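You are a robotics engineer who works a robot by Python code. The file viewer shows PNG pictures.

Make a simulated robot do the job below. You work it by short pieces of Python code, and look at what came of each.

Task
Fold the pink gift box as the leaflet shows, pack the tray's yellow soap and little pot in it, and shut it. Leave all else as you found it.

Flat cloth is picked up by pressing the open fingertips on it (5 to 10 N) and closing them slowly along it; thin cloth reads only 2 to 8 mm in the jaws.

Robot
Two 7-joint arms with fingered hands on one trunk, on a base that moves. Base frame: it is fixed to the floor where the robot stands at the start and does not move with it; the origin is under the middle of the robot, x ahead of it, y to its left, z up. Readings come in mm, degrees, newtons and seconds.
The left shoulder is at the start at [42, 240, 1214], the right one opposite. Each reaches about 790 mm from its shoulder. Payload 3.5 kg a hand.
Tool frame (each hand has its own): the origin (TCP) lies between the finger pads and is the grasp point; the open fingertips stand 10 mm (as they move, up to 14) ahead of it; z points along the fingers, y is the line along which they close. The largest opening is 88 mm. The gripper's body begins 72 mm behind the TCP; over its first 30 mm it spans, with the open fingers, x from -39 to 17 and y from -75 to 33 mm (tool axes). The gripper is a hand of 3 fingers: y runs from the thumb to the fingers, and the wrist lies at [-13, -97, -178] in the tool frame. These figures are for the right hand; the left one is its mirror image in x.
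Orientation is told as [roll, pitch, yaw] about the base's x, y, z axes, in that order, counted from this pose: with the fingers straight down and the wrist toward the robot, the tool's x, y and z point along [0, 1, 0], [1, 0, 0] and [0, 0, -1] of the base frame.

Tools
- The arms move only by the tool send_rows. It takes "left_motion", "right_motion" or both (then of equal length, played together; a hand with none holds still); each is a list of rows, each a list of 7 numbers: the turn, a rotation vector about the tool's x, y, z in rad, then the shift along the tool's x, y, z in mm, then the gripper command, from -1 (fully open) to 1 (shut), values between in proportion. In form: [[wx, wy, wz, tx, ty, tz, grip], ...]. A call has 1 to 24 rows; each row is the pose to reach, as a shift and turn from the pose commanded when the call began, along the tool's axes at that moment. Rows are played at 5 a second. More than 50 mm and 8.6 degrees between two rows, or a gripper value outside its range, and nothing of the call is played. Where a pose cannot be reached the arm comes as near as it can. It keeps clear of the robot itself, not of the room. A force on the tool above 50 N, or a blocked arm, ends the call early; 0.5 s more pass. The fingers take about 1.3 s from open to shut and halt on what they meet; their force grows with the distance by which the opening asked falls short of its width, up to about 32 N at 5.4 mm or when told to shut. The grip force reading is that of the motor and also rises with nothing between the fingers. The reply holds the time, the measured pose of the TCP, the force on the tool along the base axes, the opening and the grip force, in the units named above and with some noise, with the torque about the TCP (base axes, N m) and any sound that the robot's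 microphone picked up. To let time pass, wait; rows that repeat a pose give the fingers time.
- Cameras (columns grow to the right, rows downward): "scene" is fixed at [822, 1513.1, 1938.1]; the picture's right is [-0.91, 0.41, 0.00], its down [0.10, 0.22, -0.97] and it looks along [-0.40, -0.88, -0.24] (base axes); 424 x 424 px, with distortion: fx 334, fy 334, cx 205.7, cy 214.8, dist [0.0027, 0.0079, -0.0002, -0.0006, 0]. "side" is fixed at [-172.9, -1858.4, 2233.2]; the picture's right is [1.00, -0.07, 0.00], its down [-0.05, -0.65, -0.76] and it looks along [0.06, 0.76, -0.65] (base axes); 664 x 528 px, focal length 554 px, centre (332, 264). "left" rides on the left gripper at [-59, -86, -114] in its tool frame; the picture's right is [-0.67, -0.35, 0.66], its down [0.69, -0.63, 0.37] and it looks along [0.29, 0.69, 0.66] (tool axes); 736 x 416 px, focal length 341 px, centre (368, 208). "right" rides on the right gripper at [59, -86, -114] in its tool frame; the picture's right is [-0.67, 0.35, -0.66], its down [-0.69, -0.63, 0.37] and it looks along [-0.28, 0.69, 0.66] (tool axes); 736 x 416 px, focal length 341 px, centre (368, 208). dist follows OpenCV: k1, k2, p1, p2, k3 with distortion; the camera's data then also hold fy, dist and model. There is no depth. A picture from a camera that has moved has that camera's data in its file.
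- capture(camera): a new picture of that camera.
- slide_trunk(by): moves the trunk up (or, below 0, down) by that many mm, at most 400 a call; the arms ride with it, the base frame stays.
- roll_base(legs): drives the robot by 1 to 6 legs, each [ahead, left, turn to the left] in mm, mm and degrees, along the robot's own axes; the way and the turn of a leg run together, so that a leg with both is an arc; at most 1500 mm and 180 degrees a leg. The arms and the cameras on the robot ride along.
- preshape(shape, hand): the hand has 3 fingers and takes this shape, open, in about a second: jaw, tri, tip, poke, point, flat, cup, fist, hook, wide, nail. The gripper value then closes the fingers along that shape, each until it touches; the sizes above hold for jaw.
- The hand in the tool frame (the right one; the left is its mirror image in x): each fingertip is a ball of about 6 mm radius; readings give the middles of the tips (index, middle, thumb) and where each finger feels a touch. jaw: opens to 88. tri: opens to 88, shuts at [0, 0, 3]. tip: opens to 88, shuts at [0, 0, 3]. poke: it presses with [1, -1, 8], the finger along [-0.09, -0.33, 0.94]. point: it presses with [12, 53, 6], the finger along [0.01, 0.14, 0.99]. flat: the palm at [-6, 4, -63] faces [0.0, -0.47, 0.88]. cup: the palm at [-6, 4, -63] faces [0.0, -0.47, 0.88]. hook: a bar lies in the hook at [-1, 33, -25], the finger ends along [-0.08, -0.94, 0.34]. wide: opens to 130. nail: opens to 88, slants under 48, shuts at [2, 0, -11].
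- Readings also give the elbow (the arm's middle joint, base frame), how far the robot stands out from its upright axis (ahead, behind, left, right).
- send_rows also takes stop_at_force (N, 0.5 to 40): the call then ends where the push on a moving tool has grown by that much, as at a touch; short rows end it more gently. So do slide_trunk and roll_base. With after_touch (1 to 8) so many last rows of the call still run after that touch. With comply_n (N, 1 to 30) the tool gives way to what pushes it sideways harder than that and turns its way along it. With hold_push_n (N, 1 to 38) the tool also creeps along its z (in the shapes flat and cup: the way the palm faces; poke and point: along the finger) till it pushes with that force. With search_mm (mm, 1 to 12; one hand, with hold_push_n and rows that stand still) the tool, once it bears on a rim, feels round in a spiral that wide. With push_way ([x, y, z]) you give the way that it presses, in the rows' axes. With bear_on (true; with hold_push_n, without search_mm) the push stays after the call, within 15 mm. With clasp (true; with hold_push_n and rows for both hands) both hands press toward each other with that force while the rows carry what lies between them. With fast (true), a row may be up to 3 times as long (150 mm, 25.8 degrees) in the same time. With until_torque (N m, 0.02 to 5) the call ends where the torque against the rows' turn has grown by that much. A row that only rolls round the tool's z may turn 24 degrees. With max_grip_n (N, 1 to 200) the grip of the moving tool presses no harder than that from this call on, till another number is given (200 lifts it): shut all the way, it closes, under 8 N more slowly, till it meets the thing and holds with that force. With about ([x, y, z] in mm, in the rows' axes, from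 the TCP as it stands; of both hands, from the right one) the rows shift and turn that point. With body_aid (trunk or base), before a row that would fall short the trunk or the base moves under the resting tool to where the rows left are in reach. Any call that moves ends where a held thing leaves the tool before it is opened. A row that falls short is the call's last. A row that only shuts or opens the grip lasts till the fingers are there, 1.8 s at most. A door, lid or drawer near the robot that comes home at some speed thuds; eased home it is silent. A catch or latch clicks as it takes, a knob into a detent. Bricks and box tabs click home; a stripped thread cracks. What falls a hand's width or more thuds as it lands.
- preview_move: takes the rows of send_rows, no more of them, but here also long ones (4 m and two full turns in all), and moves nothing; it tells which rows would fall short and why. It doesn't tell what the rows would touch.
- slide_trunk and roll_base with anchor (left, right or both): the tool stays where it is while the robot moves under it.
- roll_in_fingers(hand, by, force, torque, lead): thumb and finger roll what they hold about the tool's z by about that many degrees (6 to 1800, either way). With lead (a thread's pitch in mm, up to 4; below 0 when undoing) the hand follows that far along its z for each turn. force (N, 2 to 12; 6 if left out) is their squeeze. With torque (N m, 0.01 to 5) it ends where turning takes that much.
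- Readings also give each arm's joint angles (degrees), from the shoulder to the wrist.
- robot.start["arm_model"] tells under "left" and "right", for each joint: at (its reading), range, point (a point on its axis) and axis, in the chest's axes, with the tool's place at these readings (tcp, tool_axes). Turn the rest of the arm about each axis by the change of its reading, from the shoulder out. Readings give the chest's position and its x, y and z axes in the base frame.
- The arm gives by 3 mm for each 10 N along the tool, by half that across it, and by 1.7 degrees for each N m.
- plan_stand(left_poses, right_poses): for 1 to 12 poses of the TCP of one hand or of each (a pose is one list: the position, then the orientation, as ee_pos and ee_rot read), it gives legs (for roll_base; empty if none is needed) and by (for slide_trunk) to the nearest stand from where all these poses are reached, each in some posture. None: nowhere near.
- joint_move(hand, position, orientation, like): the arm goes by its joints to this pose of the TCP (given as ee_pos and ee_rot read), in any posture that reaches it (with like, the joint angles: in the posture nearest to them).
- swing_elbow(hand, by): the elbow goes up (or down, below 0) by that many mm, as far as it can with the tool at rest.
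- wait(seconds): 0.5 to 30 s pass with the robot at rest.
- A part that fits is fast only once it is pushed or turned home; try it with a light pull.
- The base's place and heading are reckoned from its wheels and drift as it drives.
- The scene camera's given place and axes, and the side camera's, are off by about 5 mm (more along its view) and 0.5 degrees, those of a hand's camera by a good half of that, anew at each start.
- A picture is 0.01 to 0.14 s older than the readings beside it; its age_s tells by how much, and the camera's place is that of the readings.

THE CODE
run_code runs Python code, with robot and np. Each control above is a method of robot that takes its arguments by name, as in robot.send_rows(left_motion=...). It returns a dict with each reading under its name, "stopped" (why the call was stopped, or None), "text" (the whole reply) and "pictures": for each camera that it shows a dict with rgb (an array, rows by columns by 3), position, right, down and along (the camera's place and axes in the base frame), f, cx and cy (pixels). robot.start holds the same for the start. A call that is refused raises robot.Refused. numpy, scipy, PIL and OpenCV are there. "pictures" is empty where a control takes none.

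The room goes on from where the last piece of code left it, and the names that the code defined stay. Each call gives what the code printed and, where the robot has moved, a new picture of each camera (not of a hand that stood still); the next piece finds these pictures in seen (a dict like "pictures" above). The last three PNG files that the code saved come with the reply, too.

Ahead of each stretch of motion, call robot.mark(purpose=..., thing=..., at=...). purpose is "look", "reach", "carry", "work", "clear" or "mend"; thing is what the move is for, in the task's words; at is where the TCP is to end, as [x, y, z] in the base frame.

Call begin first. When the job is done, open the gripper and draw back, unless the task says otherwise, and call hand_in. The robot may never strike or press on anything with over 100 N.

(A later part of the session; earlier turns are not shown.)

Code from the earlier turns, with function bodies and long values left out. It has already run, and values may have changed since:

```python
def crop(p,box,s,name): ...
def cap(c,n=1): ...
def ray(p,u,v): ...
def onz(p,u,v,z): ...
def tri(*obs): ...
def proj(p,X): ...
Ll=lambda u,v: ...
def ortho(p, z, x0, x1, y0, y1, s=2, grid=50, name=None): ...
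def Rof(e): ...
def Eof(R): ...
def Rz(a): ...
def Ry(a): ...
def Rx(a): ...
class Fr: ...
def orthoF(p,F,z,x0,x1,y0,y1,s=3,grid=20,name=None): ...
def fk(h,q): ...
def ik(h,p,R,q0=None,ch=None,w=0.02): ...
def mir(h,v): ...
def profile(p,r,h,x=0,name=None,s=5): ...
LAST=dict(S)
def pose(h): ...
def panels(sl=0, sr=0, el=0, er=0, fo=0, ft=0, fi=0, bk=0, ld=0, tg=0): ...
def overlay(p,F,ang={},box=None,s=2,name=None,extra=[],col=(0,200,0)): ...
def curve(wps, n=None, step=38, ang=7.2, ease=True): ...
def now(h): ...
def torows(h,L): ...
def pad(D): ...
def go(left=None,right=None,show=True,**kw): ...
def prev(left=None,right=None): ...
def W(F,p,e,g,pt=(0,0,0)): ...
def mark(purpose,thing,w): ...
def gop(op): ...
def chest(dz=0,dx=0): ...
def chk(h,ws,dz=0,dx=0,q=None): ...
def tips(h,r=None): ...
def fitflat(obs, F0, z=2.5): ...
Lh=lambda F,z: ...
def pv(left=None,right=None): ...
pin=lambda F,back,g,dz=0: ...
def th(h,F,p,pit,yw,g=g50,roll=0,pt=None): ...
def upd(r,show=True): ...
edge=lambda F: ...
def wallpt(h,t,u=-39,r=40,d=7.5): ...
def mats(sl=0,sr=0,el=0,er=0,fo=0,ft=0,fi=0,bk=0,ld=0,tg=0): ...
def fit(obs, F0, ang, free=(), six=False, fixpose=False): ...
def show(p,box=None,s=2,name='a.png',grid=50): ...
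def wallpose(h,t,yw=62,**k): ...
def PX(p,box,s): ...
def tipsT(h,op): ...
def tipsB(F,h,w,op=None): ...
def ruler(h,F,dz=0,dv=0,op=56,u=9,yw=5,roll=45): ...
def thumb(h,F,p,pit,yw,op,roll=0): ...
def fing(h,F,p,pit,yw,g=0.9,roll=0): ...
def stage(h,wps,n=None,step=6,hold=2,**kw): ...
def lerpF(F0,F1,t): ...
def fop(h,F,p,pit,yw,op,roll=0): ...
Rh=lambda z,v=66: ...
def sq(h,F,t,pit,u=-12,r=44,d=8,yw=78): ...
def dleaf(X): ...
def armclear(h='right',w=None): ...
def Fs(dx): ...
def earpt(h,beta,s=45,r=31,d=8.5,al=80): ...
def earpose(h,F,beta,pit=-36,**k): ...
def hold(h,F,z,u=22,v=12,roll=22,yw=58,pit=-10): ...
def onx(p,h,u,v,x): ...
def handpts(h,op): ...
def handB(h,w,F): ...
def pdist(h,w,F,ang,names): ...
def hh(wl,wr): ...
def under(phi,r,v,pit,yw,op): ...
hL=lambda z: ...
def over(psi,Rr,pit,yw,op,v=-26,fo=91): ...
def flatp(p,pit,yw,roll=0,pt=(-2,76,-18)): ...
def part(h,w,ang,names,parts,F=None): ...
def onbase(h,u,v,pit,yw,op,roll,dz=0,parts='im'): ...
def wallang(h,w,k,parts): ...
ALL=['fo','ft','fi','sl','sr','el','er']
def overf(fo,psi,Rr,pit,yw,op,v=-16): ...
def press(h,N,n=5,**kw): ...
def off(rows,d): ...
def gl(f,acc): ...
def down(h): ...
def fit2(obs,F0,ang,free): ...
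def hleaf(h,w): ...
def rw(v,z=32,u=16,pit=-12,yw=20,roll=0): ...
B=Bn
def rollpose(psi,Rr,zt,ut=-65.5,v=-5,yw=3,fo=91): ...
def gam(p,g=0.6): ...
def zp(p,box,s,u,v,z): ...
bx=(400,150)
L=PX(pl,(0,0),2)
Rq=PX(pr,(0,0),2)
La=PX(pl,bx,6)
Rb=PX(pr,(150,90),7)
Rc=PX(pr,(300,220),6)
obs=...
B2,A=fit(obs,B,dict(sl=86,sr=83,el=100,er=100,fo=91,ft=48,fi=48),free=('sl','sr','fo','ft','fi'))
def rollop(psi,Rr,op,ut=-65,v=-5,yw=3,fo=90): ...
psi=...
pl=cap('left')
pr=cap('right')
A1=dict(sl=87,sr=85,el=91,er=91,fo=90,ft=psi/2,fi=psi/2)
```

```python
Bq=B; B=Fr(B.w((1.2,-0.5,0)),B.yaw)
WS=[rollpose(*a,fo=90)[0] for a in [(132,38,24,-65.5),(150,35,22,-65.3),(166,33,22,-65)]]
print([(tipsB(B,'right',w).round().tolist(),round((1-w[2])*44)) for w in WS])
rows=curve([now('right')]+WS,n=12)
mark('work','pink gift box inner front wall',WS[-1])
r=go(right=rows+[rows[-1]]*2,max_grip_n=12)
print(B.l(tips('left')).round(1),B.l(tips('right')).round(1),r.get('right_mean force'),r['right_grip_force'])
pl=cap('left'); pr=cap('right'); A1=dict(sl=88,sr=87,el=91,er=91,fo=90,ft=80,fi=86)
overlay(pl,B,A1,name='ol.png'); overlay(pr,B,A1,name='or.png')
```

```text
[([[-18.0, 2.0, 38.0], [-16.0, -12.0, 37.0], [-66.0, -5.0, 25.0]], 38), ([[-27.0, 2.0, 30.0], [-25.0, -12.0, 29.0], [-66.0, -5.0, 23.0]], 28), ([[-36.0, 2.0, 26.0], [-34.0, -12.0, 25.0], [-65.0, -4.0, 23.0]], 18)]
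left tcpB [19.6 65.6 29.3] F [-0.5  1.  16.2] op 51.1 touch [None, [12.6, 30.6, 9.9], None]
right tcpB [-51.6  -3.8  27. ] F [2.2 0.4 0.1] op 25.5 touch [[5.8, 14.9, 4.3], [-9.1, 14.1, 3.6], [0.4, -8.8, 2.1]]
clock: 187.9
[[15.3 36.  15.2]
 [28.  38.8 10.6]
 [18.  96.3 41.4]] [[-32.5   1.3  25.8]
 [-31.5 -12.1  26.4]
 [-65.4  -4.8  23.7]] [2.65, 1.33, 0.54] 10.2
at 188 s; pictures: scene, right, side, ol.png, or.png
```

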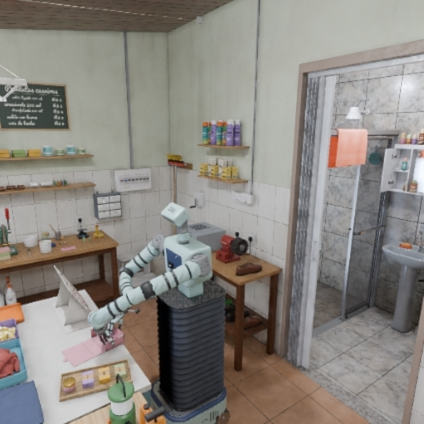

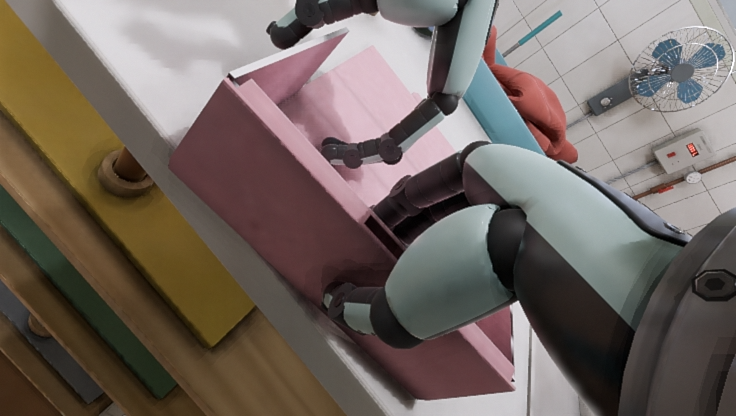

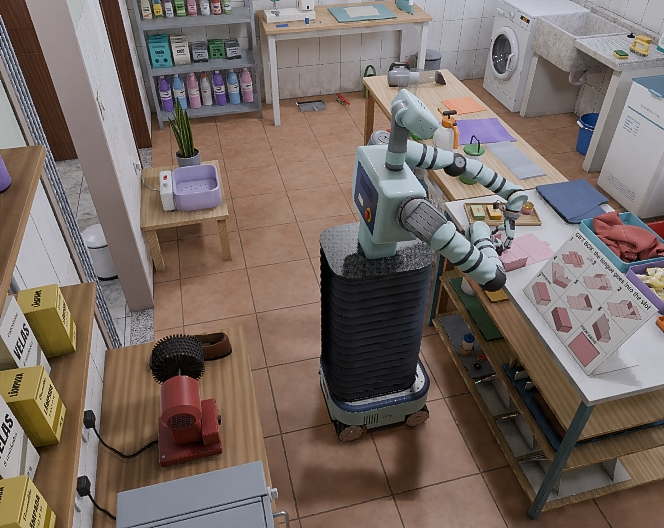

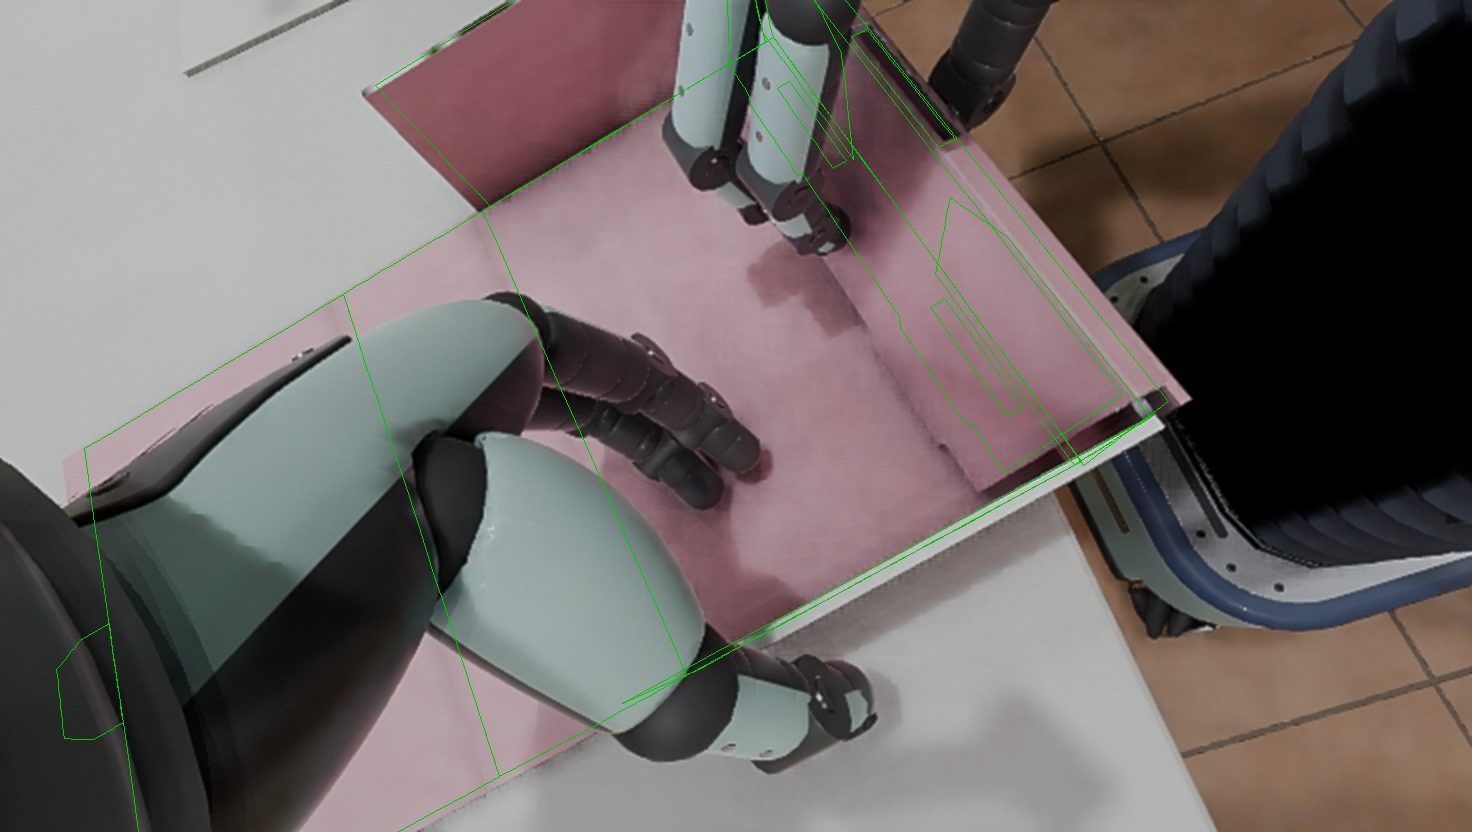

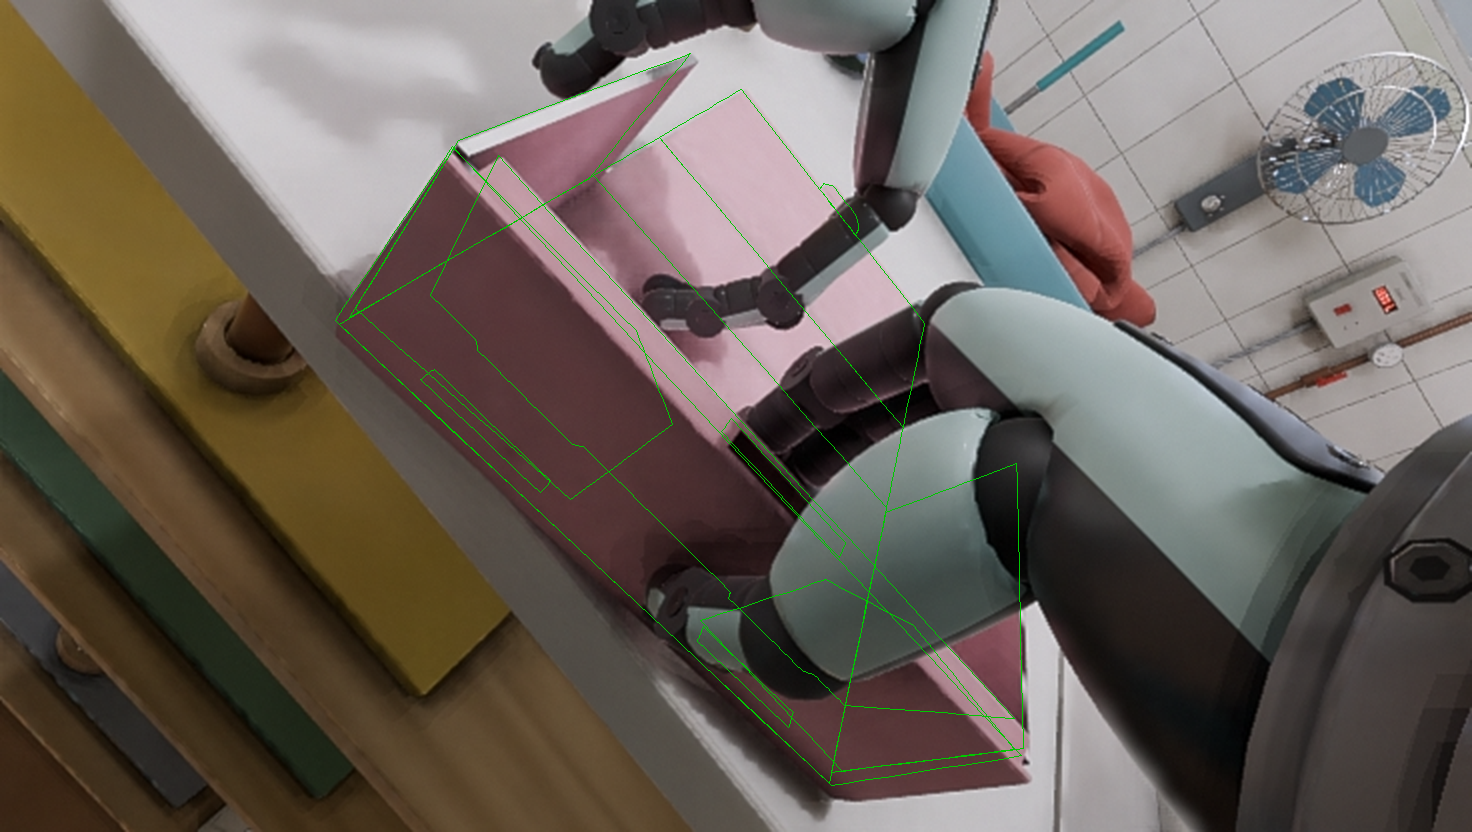

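```python
print(LAST['right_fingertips'])
wp=W(B,(-52.8,-4.5,26.5),(0,-1,2),gop(7))
rows=curve([now('right'),wp],n=6)
mark('work','pink gift box inner front wall tabs',wp)
r=go(right=rows+[rows[-1]]*4,max_grip_n=24)
print(B.l(tips('left')).round(1),B.l(tips('right')).round(1),r.get('right_mean force'),r['right_grip_force'])
pl=cap('left',2); pr=cap('right',2); A1=dict(sl=89,sr=88,el=91,er=91,fo=90,ft=85,fi=95)
overlay(pl,B,A1,name='ol.png'); overlay(pr,B,A1,name='or.png')
```

```text
[[4.1, 19.0, 3.3], [-9.3, 19.4, 2.8], [-0.3, -14.1, 1.7]]
left tcpB [20.7 65.9 27.6] F [-1.6  2.1 16.2] op 51.4 touch [None, [13.1, 32.6, 10.4], None]
right tcpB [-50.9  -5.5  26. ] F [ 2.1 -2.3  0.7] op 10.6 touch [[6.9, 7.4, 3.5], [-9.5, 8.3, 2.4], [-0.1, -6.0, 0.7]]
clock: 190.6
[[16.5 36.3 13.5]
 [29.2 39.2  8.9]
 [19.1 96.6 39.8]] [[-40.1   2.3  22.5]
 [-39.5 -14.7  23.5]
 [-60.   -5.7  25.3]] [1.85, -1.42, 0.24] 21.7
at 191 s; pictures: scene, right, side, ol.png, or.png
```

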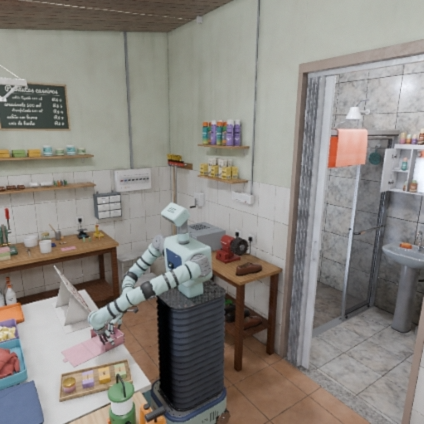

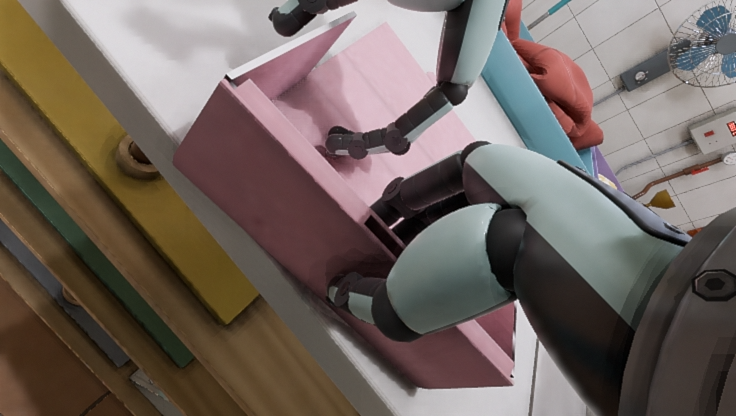

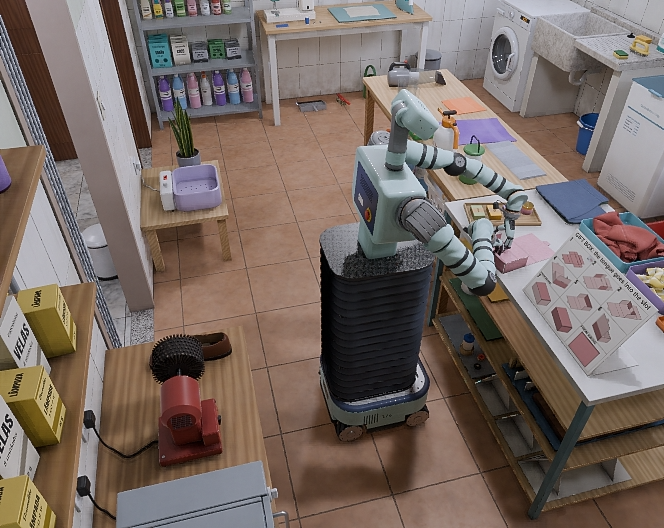

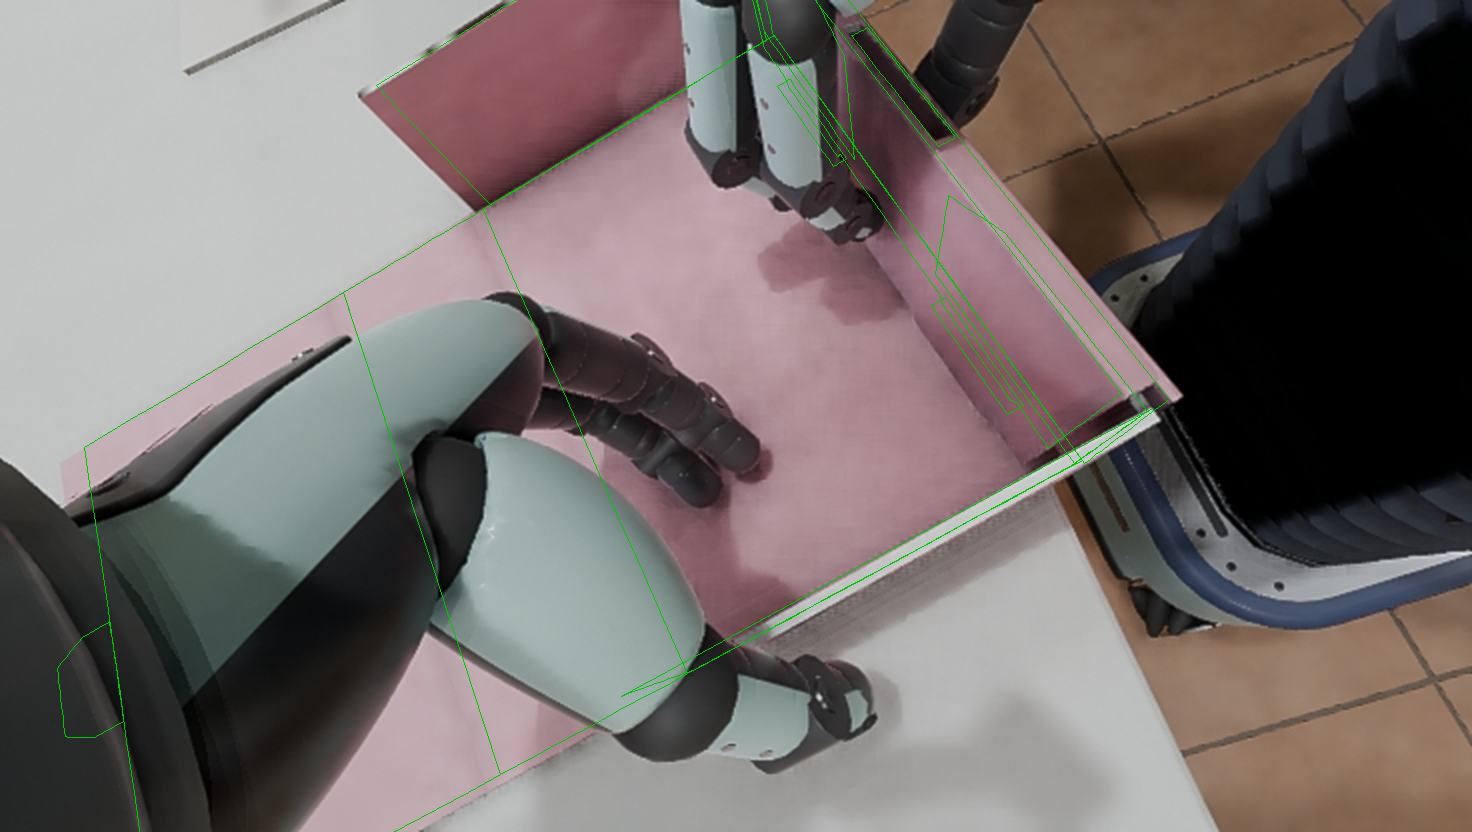

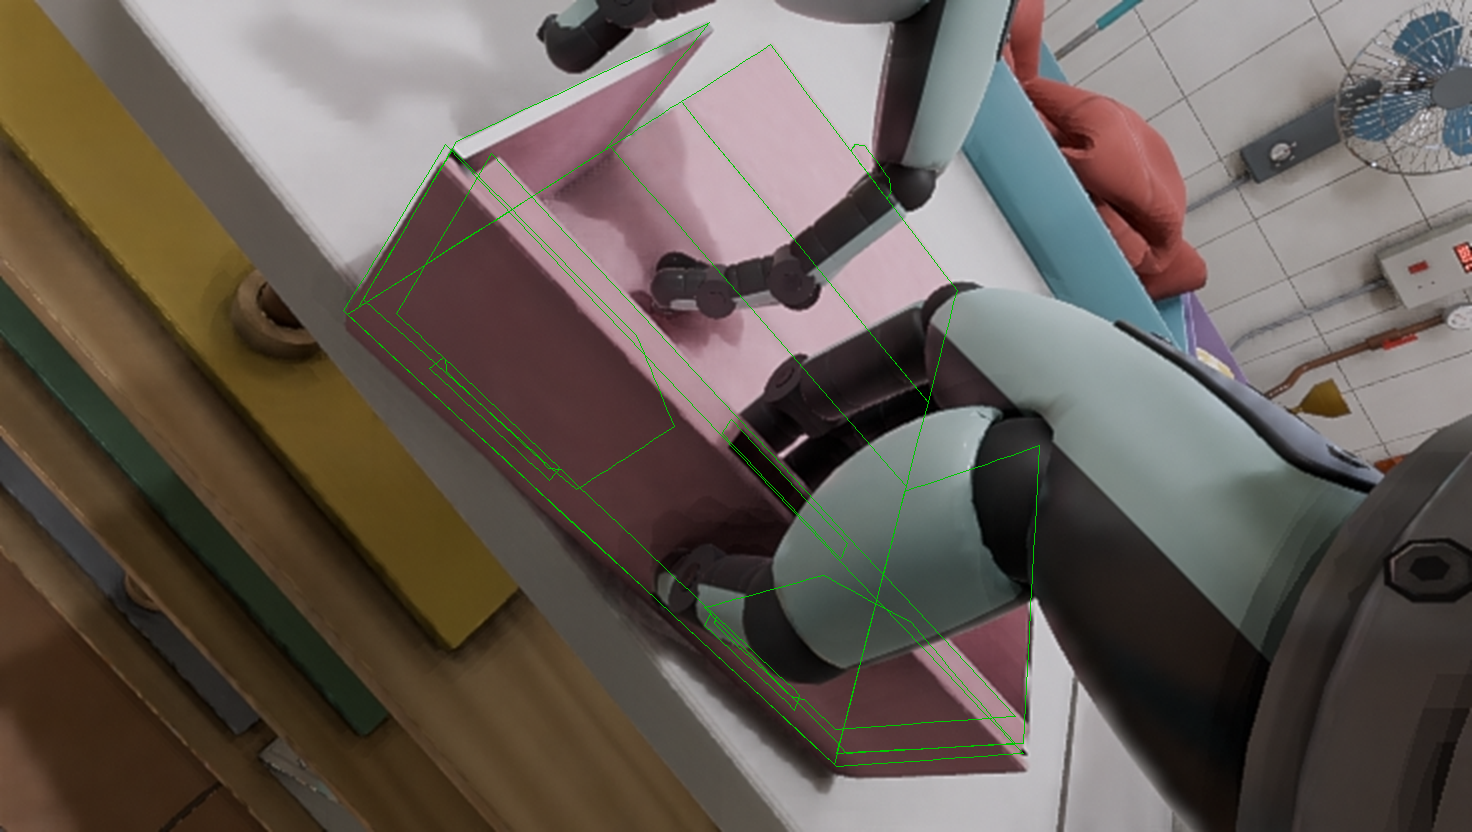

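```python
print([l for l in r['text'].split('\n') if not l.startswith(('left','right','chest','trunk','robot','stands'))], [k for k in r if 'sound' in k or 'hear' in k])
pl=cap('left',6); pr=cap('right',4)
crop(gam(pl,0.8),(410,60,610,260),6,'a.png')
crop(gam(pr,0.7),(160,40,400,240),5,'b.png')
```

```text
['clock: 190.6'] []
at 191 s; pictures: a.png, b.png
```

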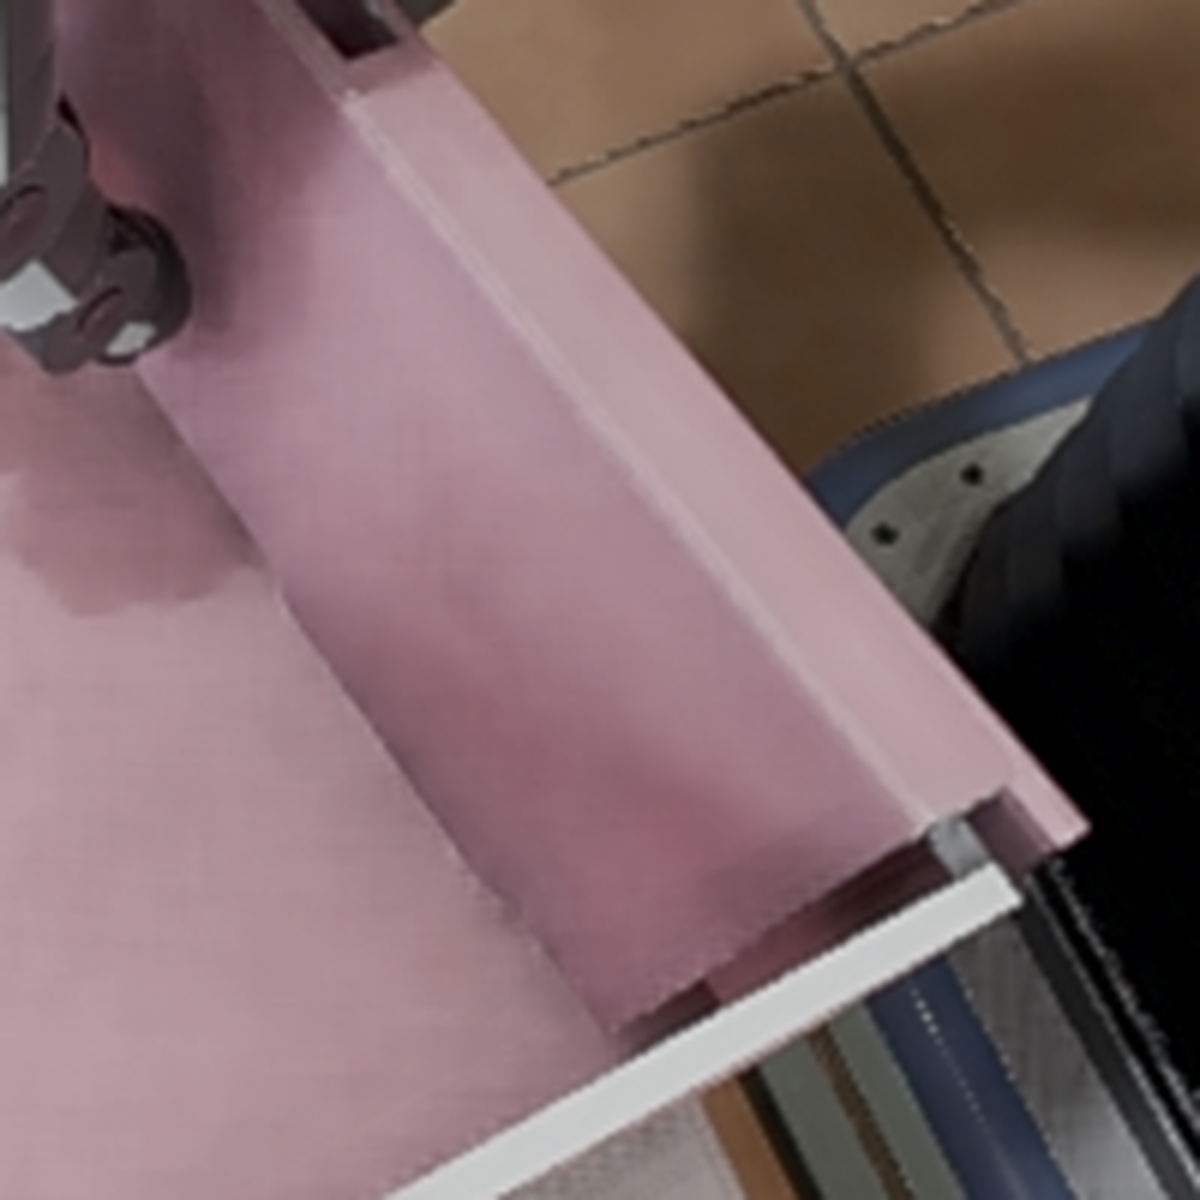

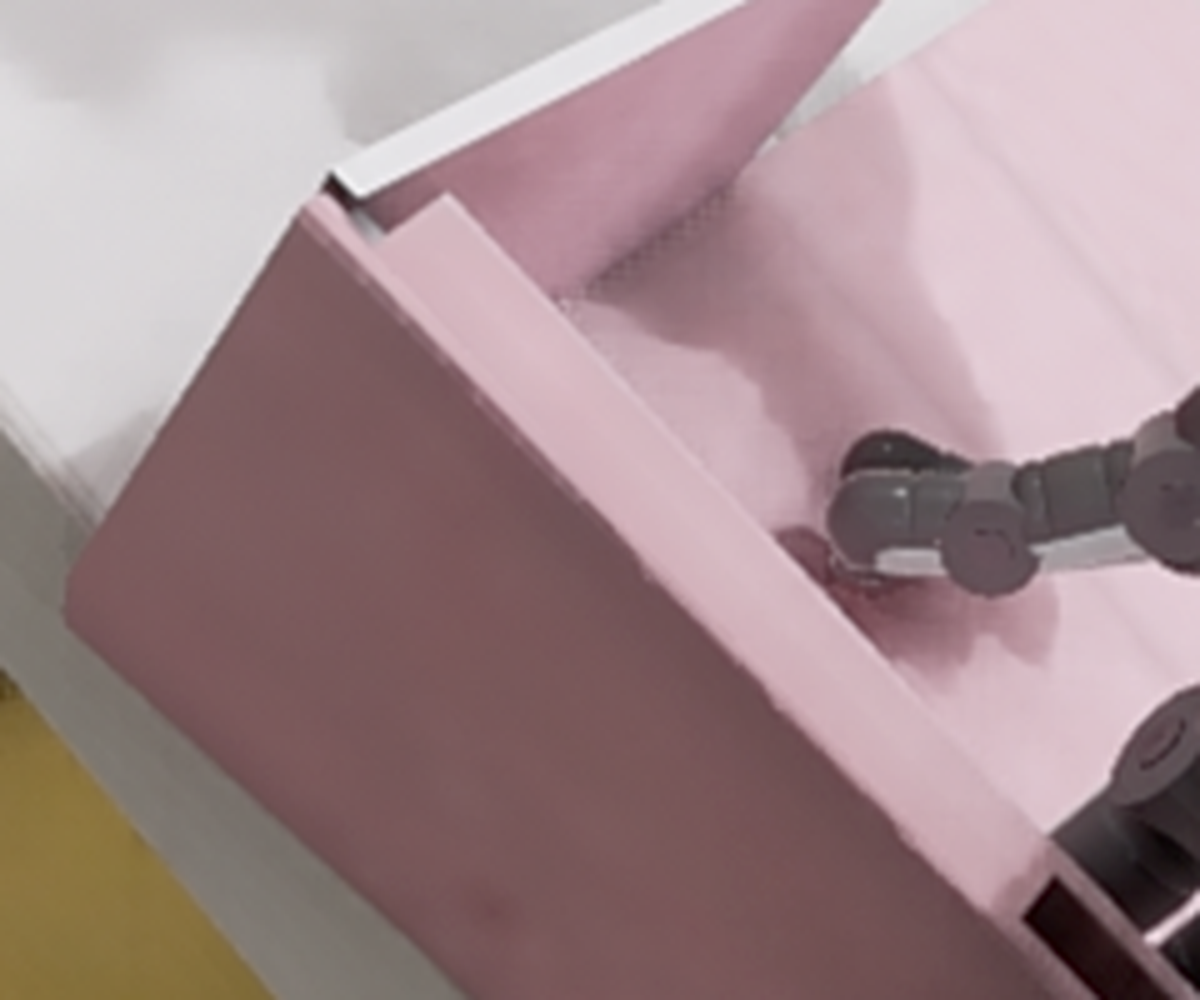

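```python
bx=(410,60)
for a,z in [((612,1030),3),((712,985),4.5),((285,595),2.2),((480,885),2.2),((140,368),3),((915,828),57),((1005,785),57),((1088,826),56),((355,98),57)]: print(a,zp(pl,bx,6,*a,z).round(1))
w=now('right'); w2=(w[0],w[1],1.0)
r=go(right=[w2]*5,max_grip_n=30)
print(B.l(tips('right')).round(1),r.get('right_mean force'),r['right_grip_force'])
pl=cap('left',4)
crop(gam(pl,0.8),(410,60,610,260),6,'a.png')
```

```text
(612, 1030) [-43.4  75.7   3. ]
(712, 985) [-51.7  76.5   4.5]
(285, 595) [-41.7  28.3   2.2]
(480, 885) [-41.4  59.9   2.2]
(140, 368) [-42.3   1.6   3. ]
(915, 828) [-49.6  78.7  57. ]
(1005, 785) [-55.  79.  57.]
(1088, 826) [-57.6  83.1  56. ]
(355, 98) [-50.   19.7  57. ]
left tcpB [21.  65.7 28. ] F [-0.4 -0.4 16.1] op 51.7 touch [None, [12.5, 31.7, 9.5], None]
right tcpB [-51.2  -4.9  26.1] F [0.9 0.1 1.1] op 9.1 touch [[6.1, 8.4, 3.4], [-9.9, 8.3, 3.5], [-0.6, -4.7, 0.9]]
clock: 192.2
[[-40.2   1.3  23. ]
 [-39.4 -14.4  24. ]
 [-60.3  -5.1  25.4]] [1.53, -0.36, 0.6] 30.1
at 192 s; pictures: scene, side, a.png
```

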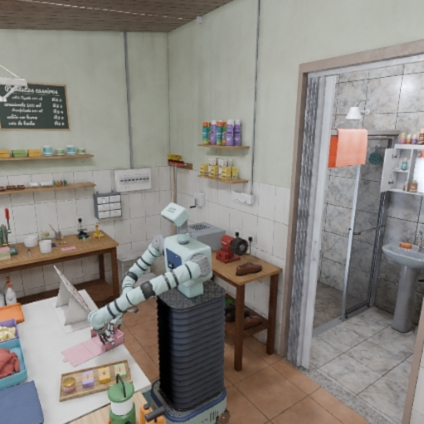

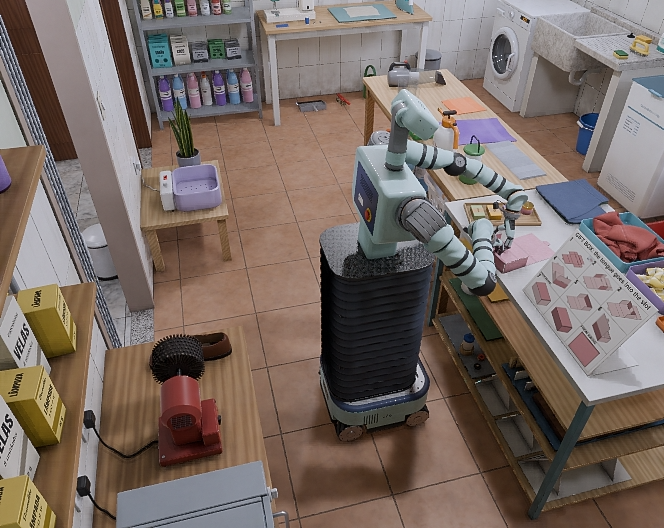

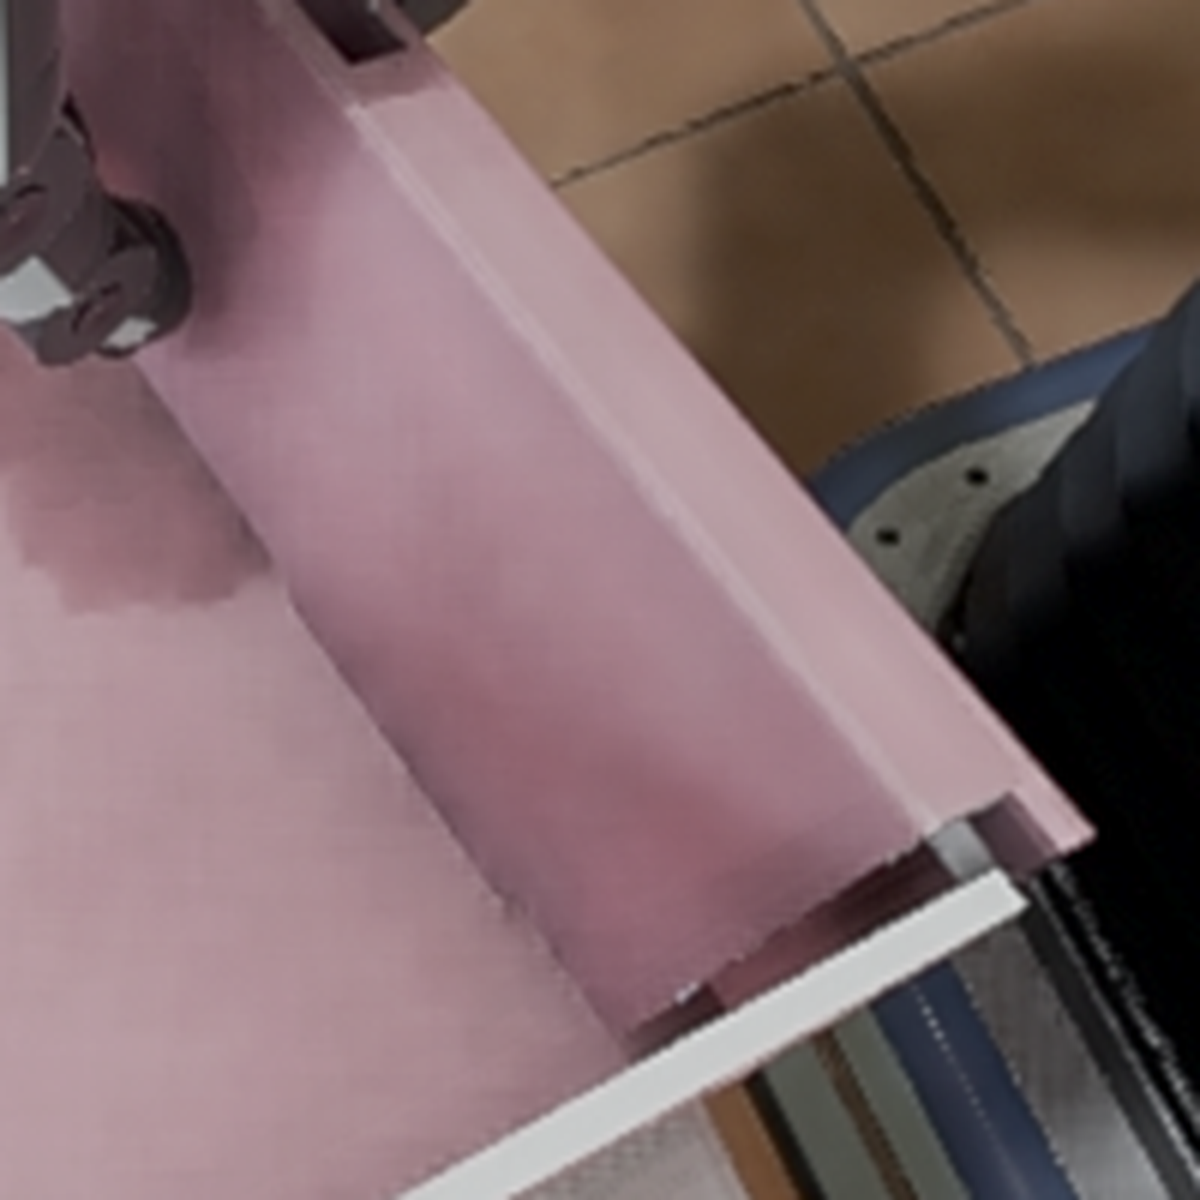

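```python
wa=W(B,(-50.5,-4.8,25),(0,0,2),gop(20))
wb=W(B,(-50,-4.8,13.5),(0,0,2),gop(20))
wc=W(B,(-52,-4.8,13.2),(0,0,2),1.0)
print(tipsB(B,'right',wb).round(1),pdist('right',wb,B,dict(fo=90,ft=85,fi=88),['ft']),hh(now('left'),wb))
rows=[wa,wa]+curve([wa,wb],n=3,ease=False)+[wb]+curve([wb,wc],n=3,ease=False)+[wc]*4
mark('work','pink gift box inner front wall tabs',wc)
r=go(right=rows,max_grip_n=200)
print(B.l(tips('right')).round(1),r.get('right_mean force'),r['right_grip_force'])
pl=cap('left',4)
crop(gam(pl,0.8),(410,60,610,260),6,'a.png')
```

```text
[[-34.7   0.4  10.8]
 [-33.1 -13.3   9.7]
 [-66.2  -4.9  11.3]] (9.0, 'ft', 't2.6', [-110.0, -4.0]) (34.9, 'i2.0', 'm2.0')
left tcpB [19.9 65.  28.2] F [ 0.4 -0.6 15.1] op 51.4 touch [None, [11.8, 31.0, 10.3], None]
right tcpB [-52.9  -3.2  12.4] F [ 0.6 -1.4 -0.7] op 10.9 touch [[4.2, 6.3, 1.8], [-9.4, 7.2, 1.9], [-0.3, -2.3, -0.2]]
clock: 196.2
[[-43.8   0.9  10.8]
 [-43.4 -12.2  10.2]
 [-58.9  -3.7  12.5]] [1.03, -0.56, -0.04] 31.8
at 196 s; pictures: scene, right, side, a.png
```

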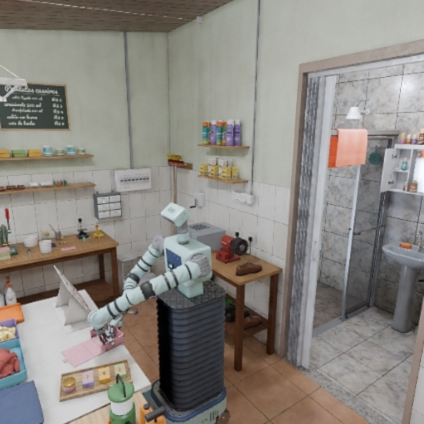

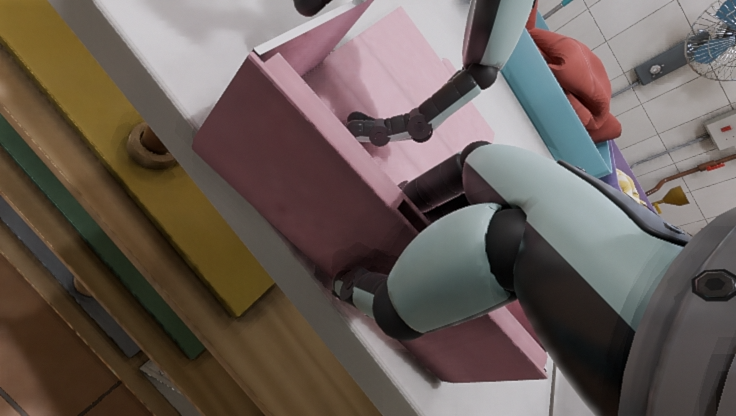

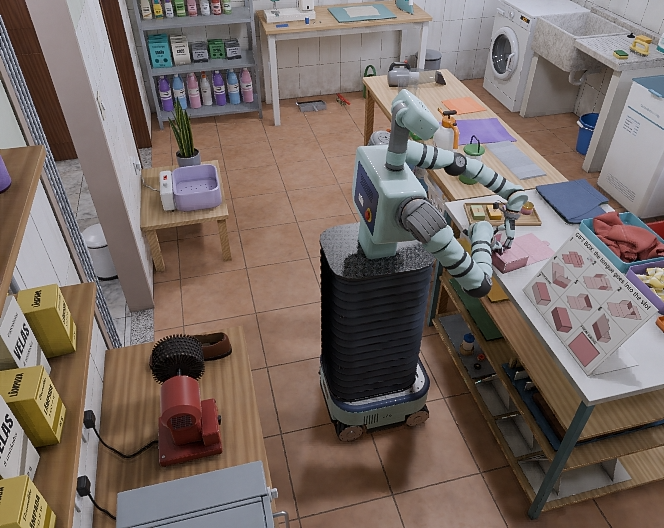

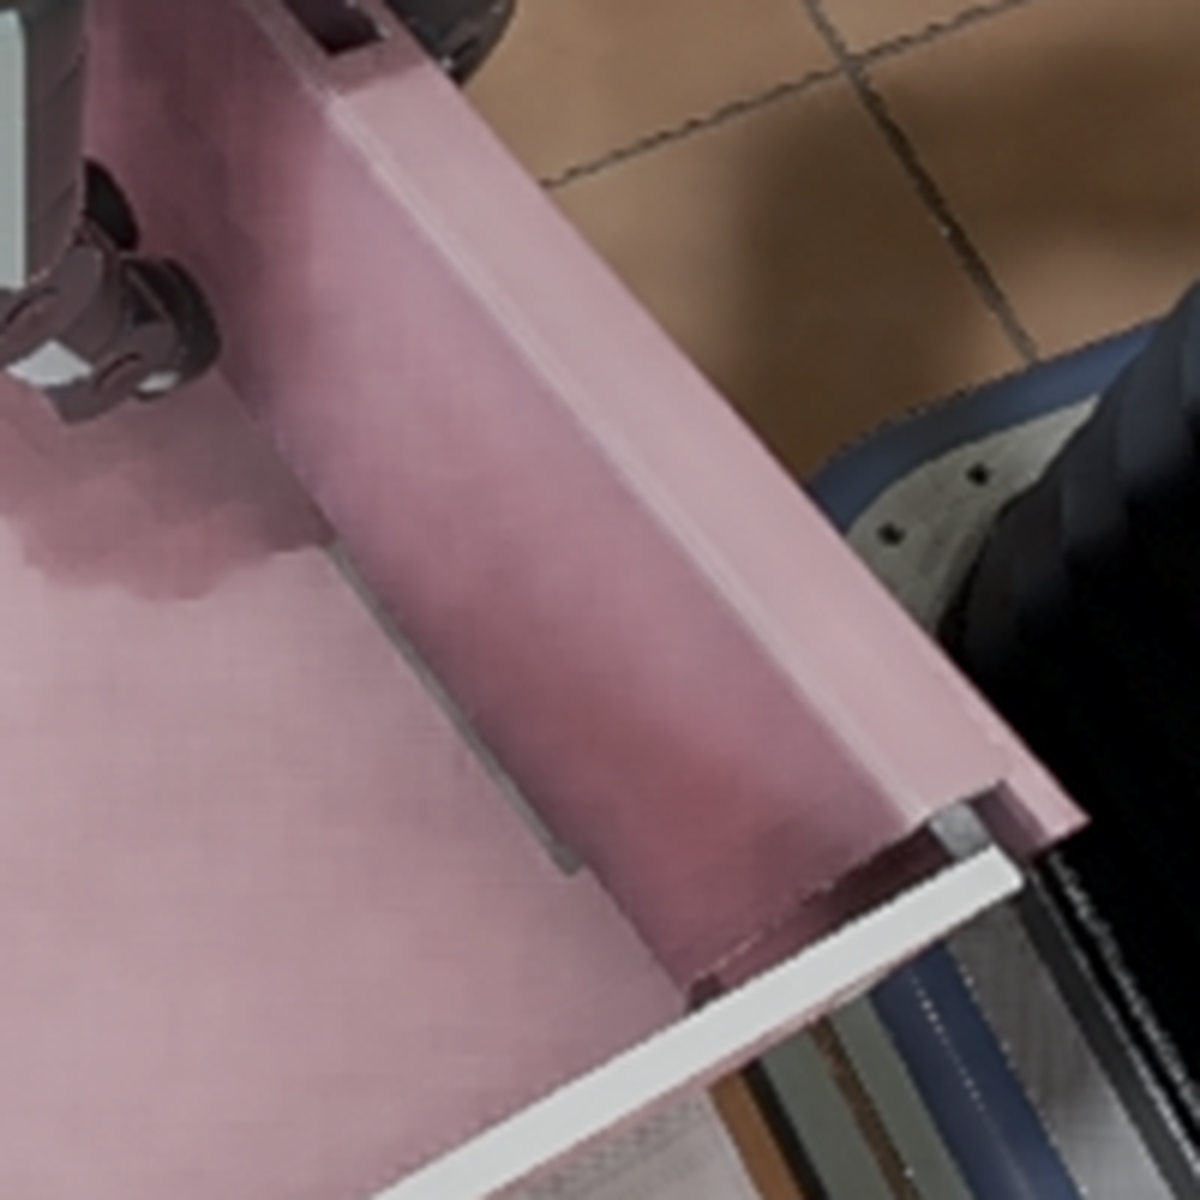

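```python
print(r['text'])
pr=cap('right',4); crop(gam(pr,0.7),(180,30,420,230),5,'b.png')
bx=(410,60)
for a,z in [((683,990),4),((718,975),4.5),((330,548),2.2),((568,875),2.2),((585,865),2.2),((915,822),57),((1003,780),57),((1088,820),56)]: print(a,zp(pl,bx,6,*a,z).round(1))
```

```text
clock: 196.2
left_ee_pos: [636.4, -112.8, 828.7]
left_ee_rot: [-19.9, 24.1, -68.5]
left_wrist_force: [0.6, -0.4, 15.1]
left_mean force: [0.04, -0.1, 15.58]
left_still pressing with: 16
left_torque: [-0.3, -0.25, 0.03]
left_opening: 51.4
left_grip_force: 0.0
left_shape: jaw
left_fingertips: [[-4.7, 32.6, 2.6], [9.1, 32.2, 2.2], [0.0, -33.0, 1.6]]
left_touch: [-, [11.8, 31.0, 10.3], -]
left_joint angles: [84.6, 9.2, -121.4, 26.3, -48.7, 77.5, 105.4]
left_elbow: [443.5, -10.2, 1146.4]
right_ee_pos: [590.2, -201.3, 812.9]
right_ee_rot: [-0.1, -0.1, 21.3]
right_wrist_force: [1.0, -1.1, -0.7]
right_mean force: [1.03, -0.56, -0.04]
right_torque: [0.0, -0.02, -0.02]
right_opening: 10.9
right_grip_force: 31.8
right_shape: jaw
right_fingertips: [[3.8, 9.3, 1.6], [-9.3, 9.2, 2.2], [-0.3, -6.0, -0.1]]
right_touch: [[4.2, 6.3, 1.8], [-9.4, 7.2, 1.9], [-0.3, -2.3, -0.2]]
right_joint angles: [37.7, 23.0, -55.8, 99.1, 163.2, 89.2, -148.9]
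right_elbow: [417.7, -522.6, 982.8]
right joints allow a turn about the tool's z of: [90.0, 0.0]
trunk travel left (down, up): [-290.0, 165.0]
robot x, y, heading: [138.8, -253.6, 10.0]
stands out: [632.0, 257.0, 306.0, 380.0]
chest position: [133.3, -256.5, 1214.3]
chest axes: [[0.9819, 0.1736, -0.0756], [-0.1741, 0.9847, 0.0005], [0.0745, 0.0127, 0.9971]]
(683, 990) [-50.2  75.3   4. ]
(718, 975) [-53.   75.7   4.5]
(330, 548) [-47.9  26.1   2.2]
(568, 875) [-48.5  62.4   2.2]
(585, 865) [-50.1  62.3   2.2]
(915, 822) [-50.2  78.1  57. ]
(1003, 780) [-55.5  78.4  57. ]
(1088, 820) [-58.3  82.5  56. ]
at 196 s; pictures: b.png
```

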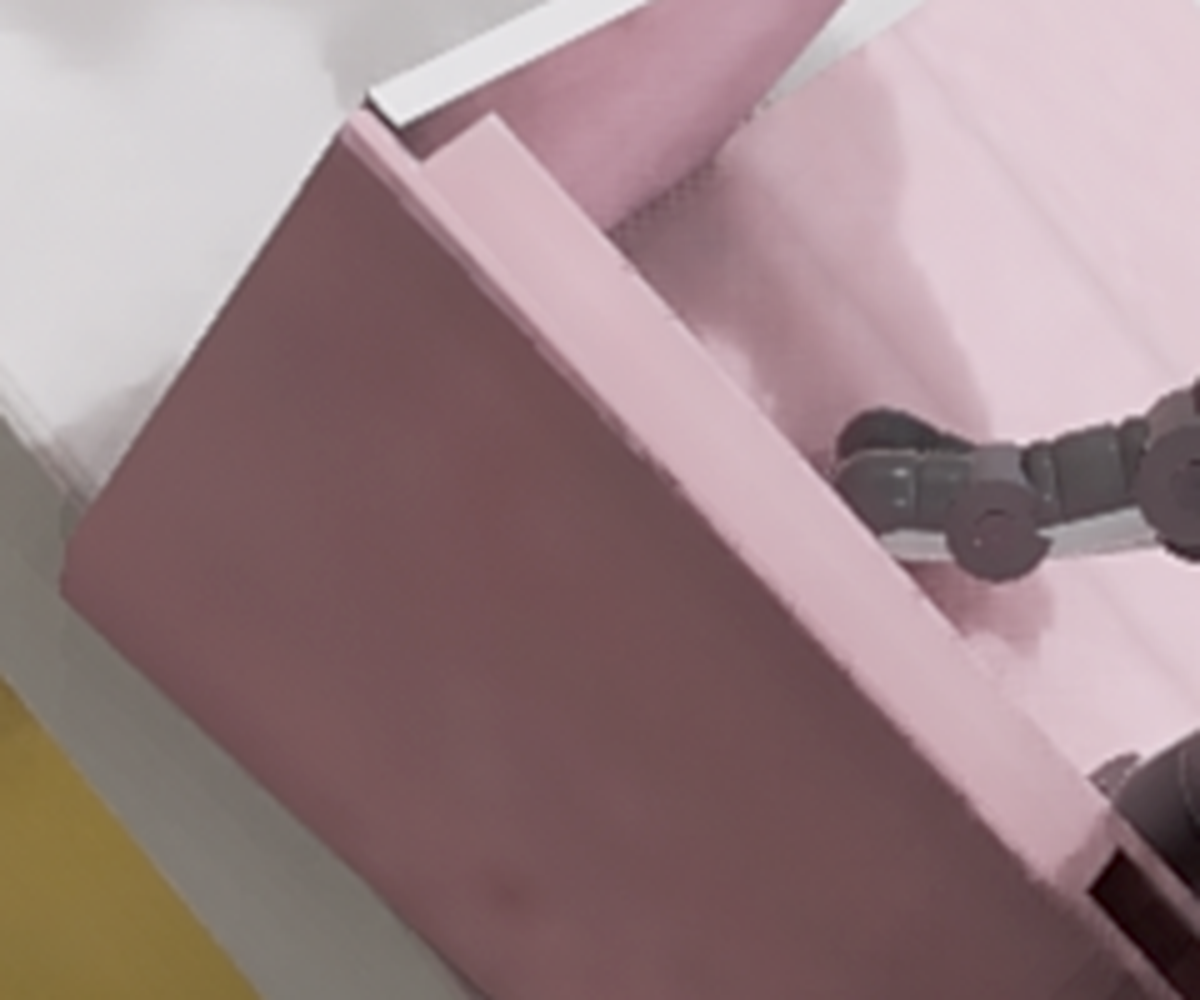

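```python
AF=dict(sl=90,sr=89,el=90,er=90,fo=89,ft=82,fi=98)
l1=fop('left',B,(18,42,45),12,89,52,14)
l2=fop('left',B,(-12,46,78),-6,90,52,6)
l3=fop('left',B,(-47,48,78),-18,90,52,0)
l4=fop('left',B,(-53,48,65),-20,90,52,0)
rowsL=curve([now('left'),l1,l2,l3,l4],step=22)
for w in rowsL: print(tipsB(B,'left',w).round().tolist(),pdist('left',w,B,AF,ALL),hh(w,now('right')))
print(pv(left=rowsL))
```

```text
[[16.0, 39.0, 25.0], [29.0, 40.0, 19.0], [18.0, 98.0, 46.0]] (6.5, 'sl', 't0.8', [22.0, 135.0]) (39.3, 'i2.0', 'i2.6')
[[14.0, 41.0, 40.0], [27.0, 42.0, 35.0], [16.0, 103.0, 56.0]] (14.0, 'sl', 't0.2', [17.0, 135.0]) (35.0, 'i2.0', 'i3.0')
[[9.0, 43.0, 53.0], [22.0, 42.0, 49.0], [12.0, 105.0, 63.0]] (17.9, 'sl', 't0.0', [12.0, 135.0]) (30.8, 'i1.8', 'i3.0')
[[0.0, 44.0, 66.0], [14.0, 43.0, 62.0], [4.0, 107.0, 69.0]] (22.3, 'sl', 't0.0', [4.0, 135.0]) (26.1, 'i1.2', 'i3.0')
[[-11.0, 46.0, 76.0], [2.0, 45.0, 73.0], [-7.0, 109.0, 73.0]] (25.7, 'sl', 't0.0', [-7.0, 135.0]) (22.3, 'i1.0', 'i3.0')
[[-25.0, 47.0, 80.0], [-11.0, 46.0, 78.0], [-21.0, 110.0, 71.0]] (25.6, 'sl', 't0.0', [-21.0, 135.0]) (21.9, 'i0.6', 'i3.0')
[[-44.0, 48.0, 80.0], [-30.0, 47.0, 78.0], [-40.0, 110.0, 65.0]] (17.2, 'fi', 'i0.0', [-116.0, 48.0]) (20.1, 'm1.0', 'i3.0')
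[[-57.0, 49.0, 74.0], [-43.0, 47.0, 74.0], [-52.0, 109.0, 54.0]] (11.4, 'ft', 'i0.0', [-113.0, 48.0]) (22.9, 'm1.0', 'i3.0')
[[-60.0, 49.0, 65.0], [-46.0, 47.0, 64.0], [-56.0, 109.0, 44.0]] (2.8, 'fi', 'm0.0', [-116.0, 47.0]) (23.6, 'm1.0', 'i3.0')
9 rows: every row is in reach
at 196 s; pictures: scene, side
```

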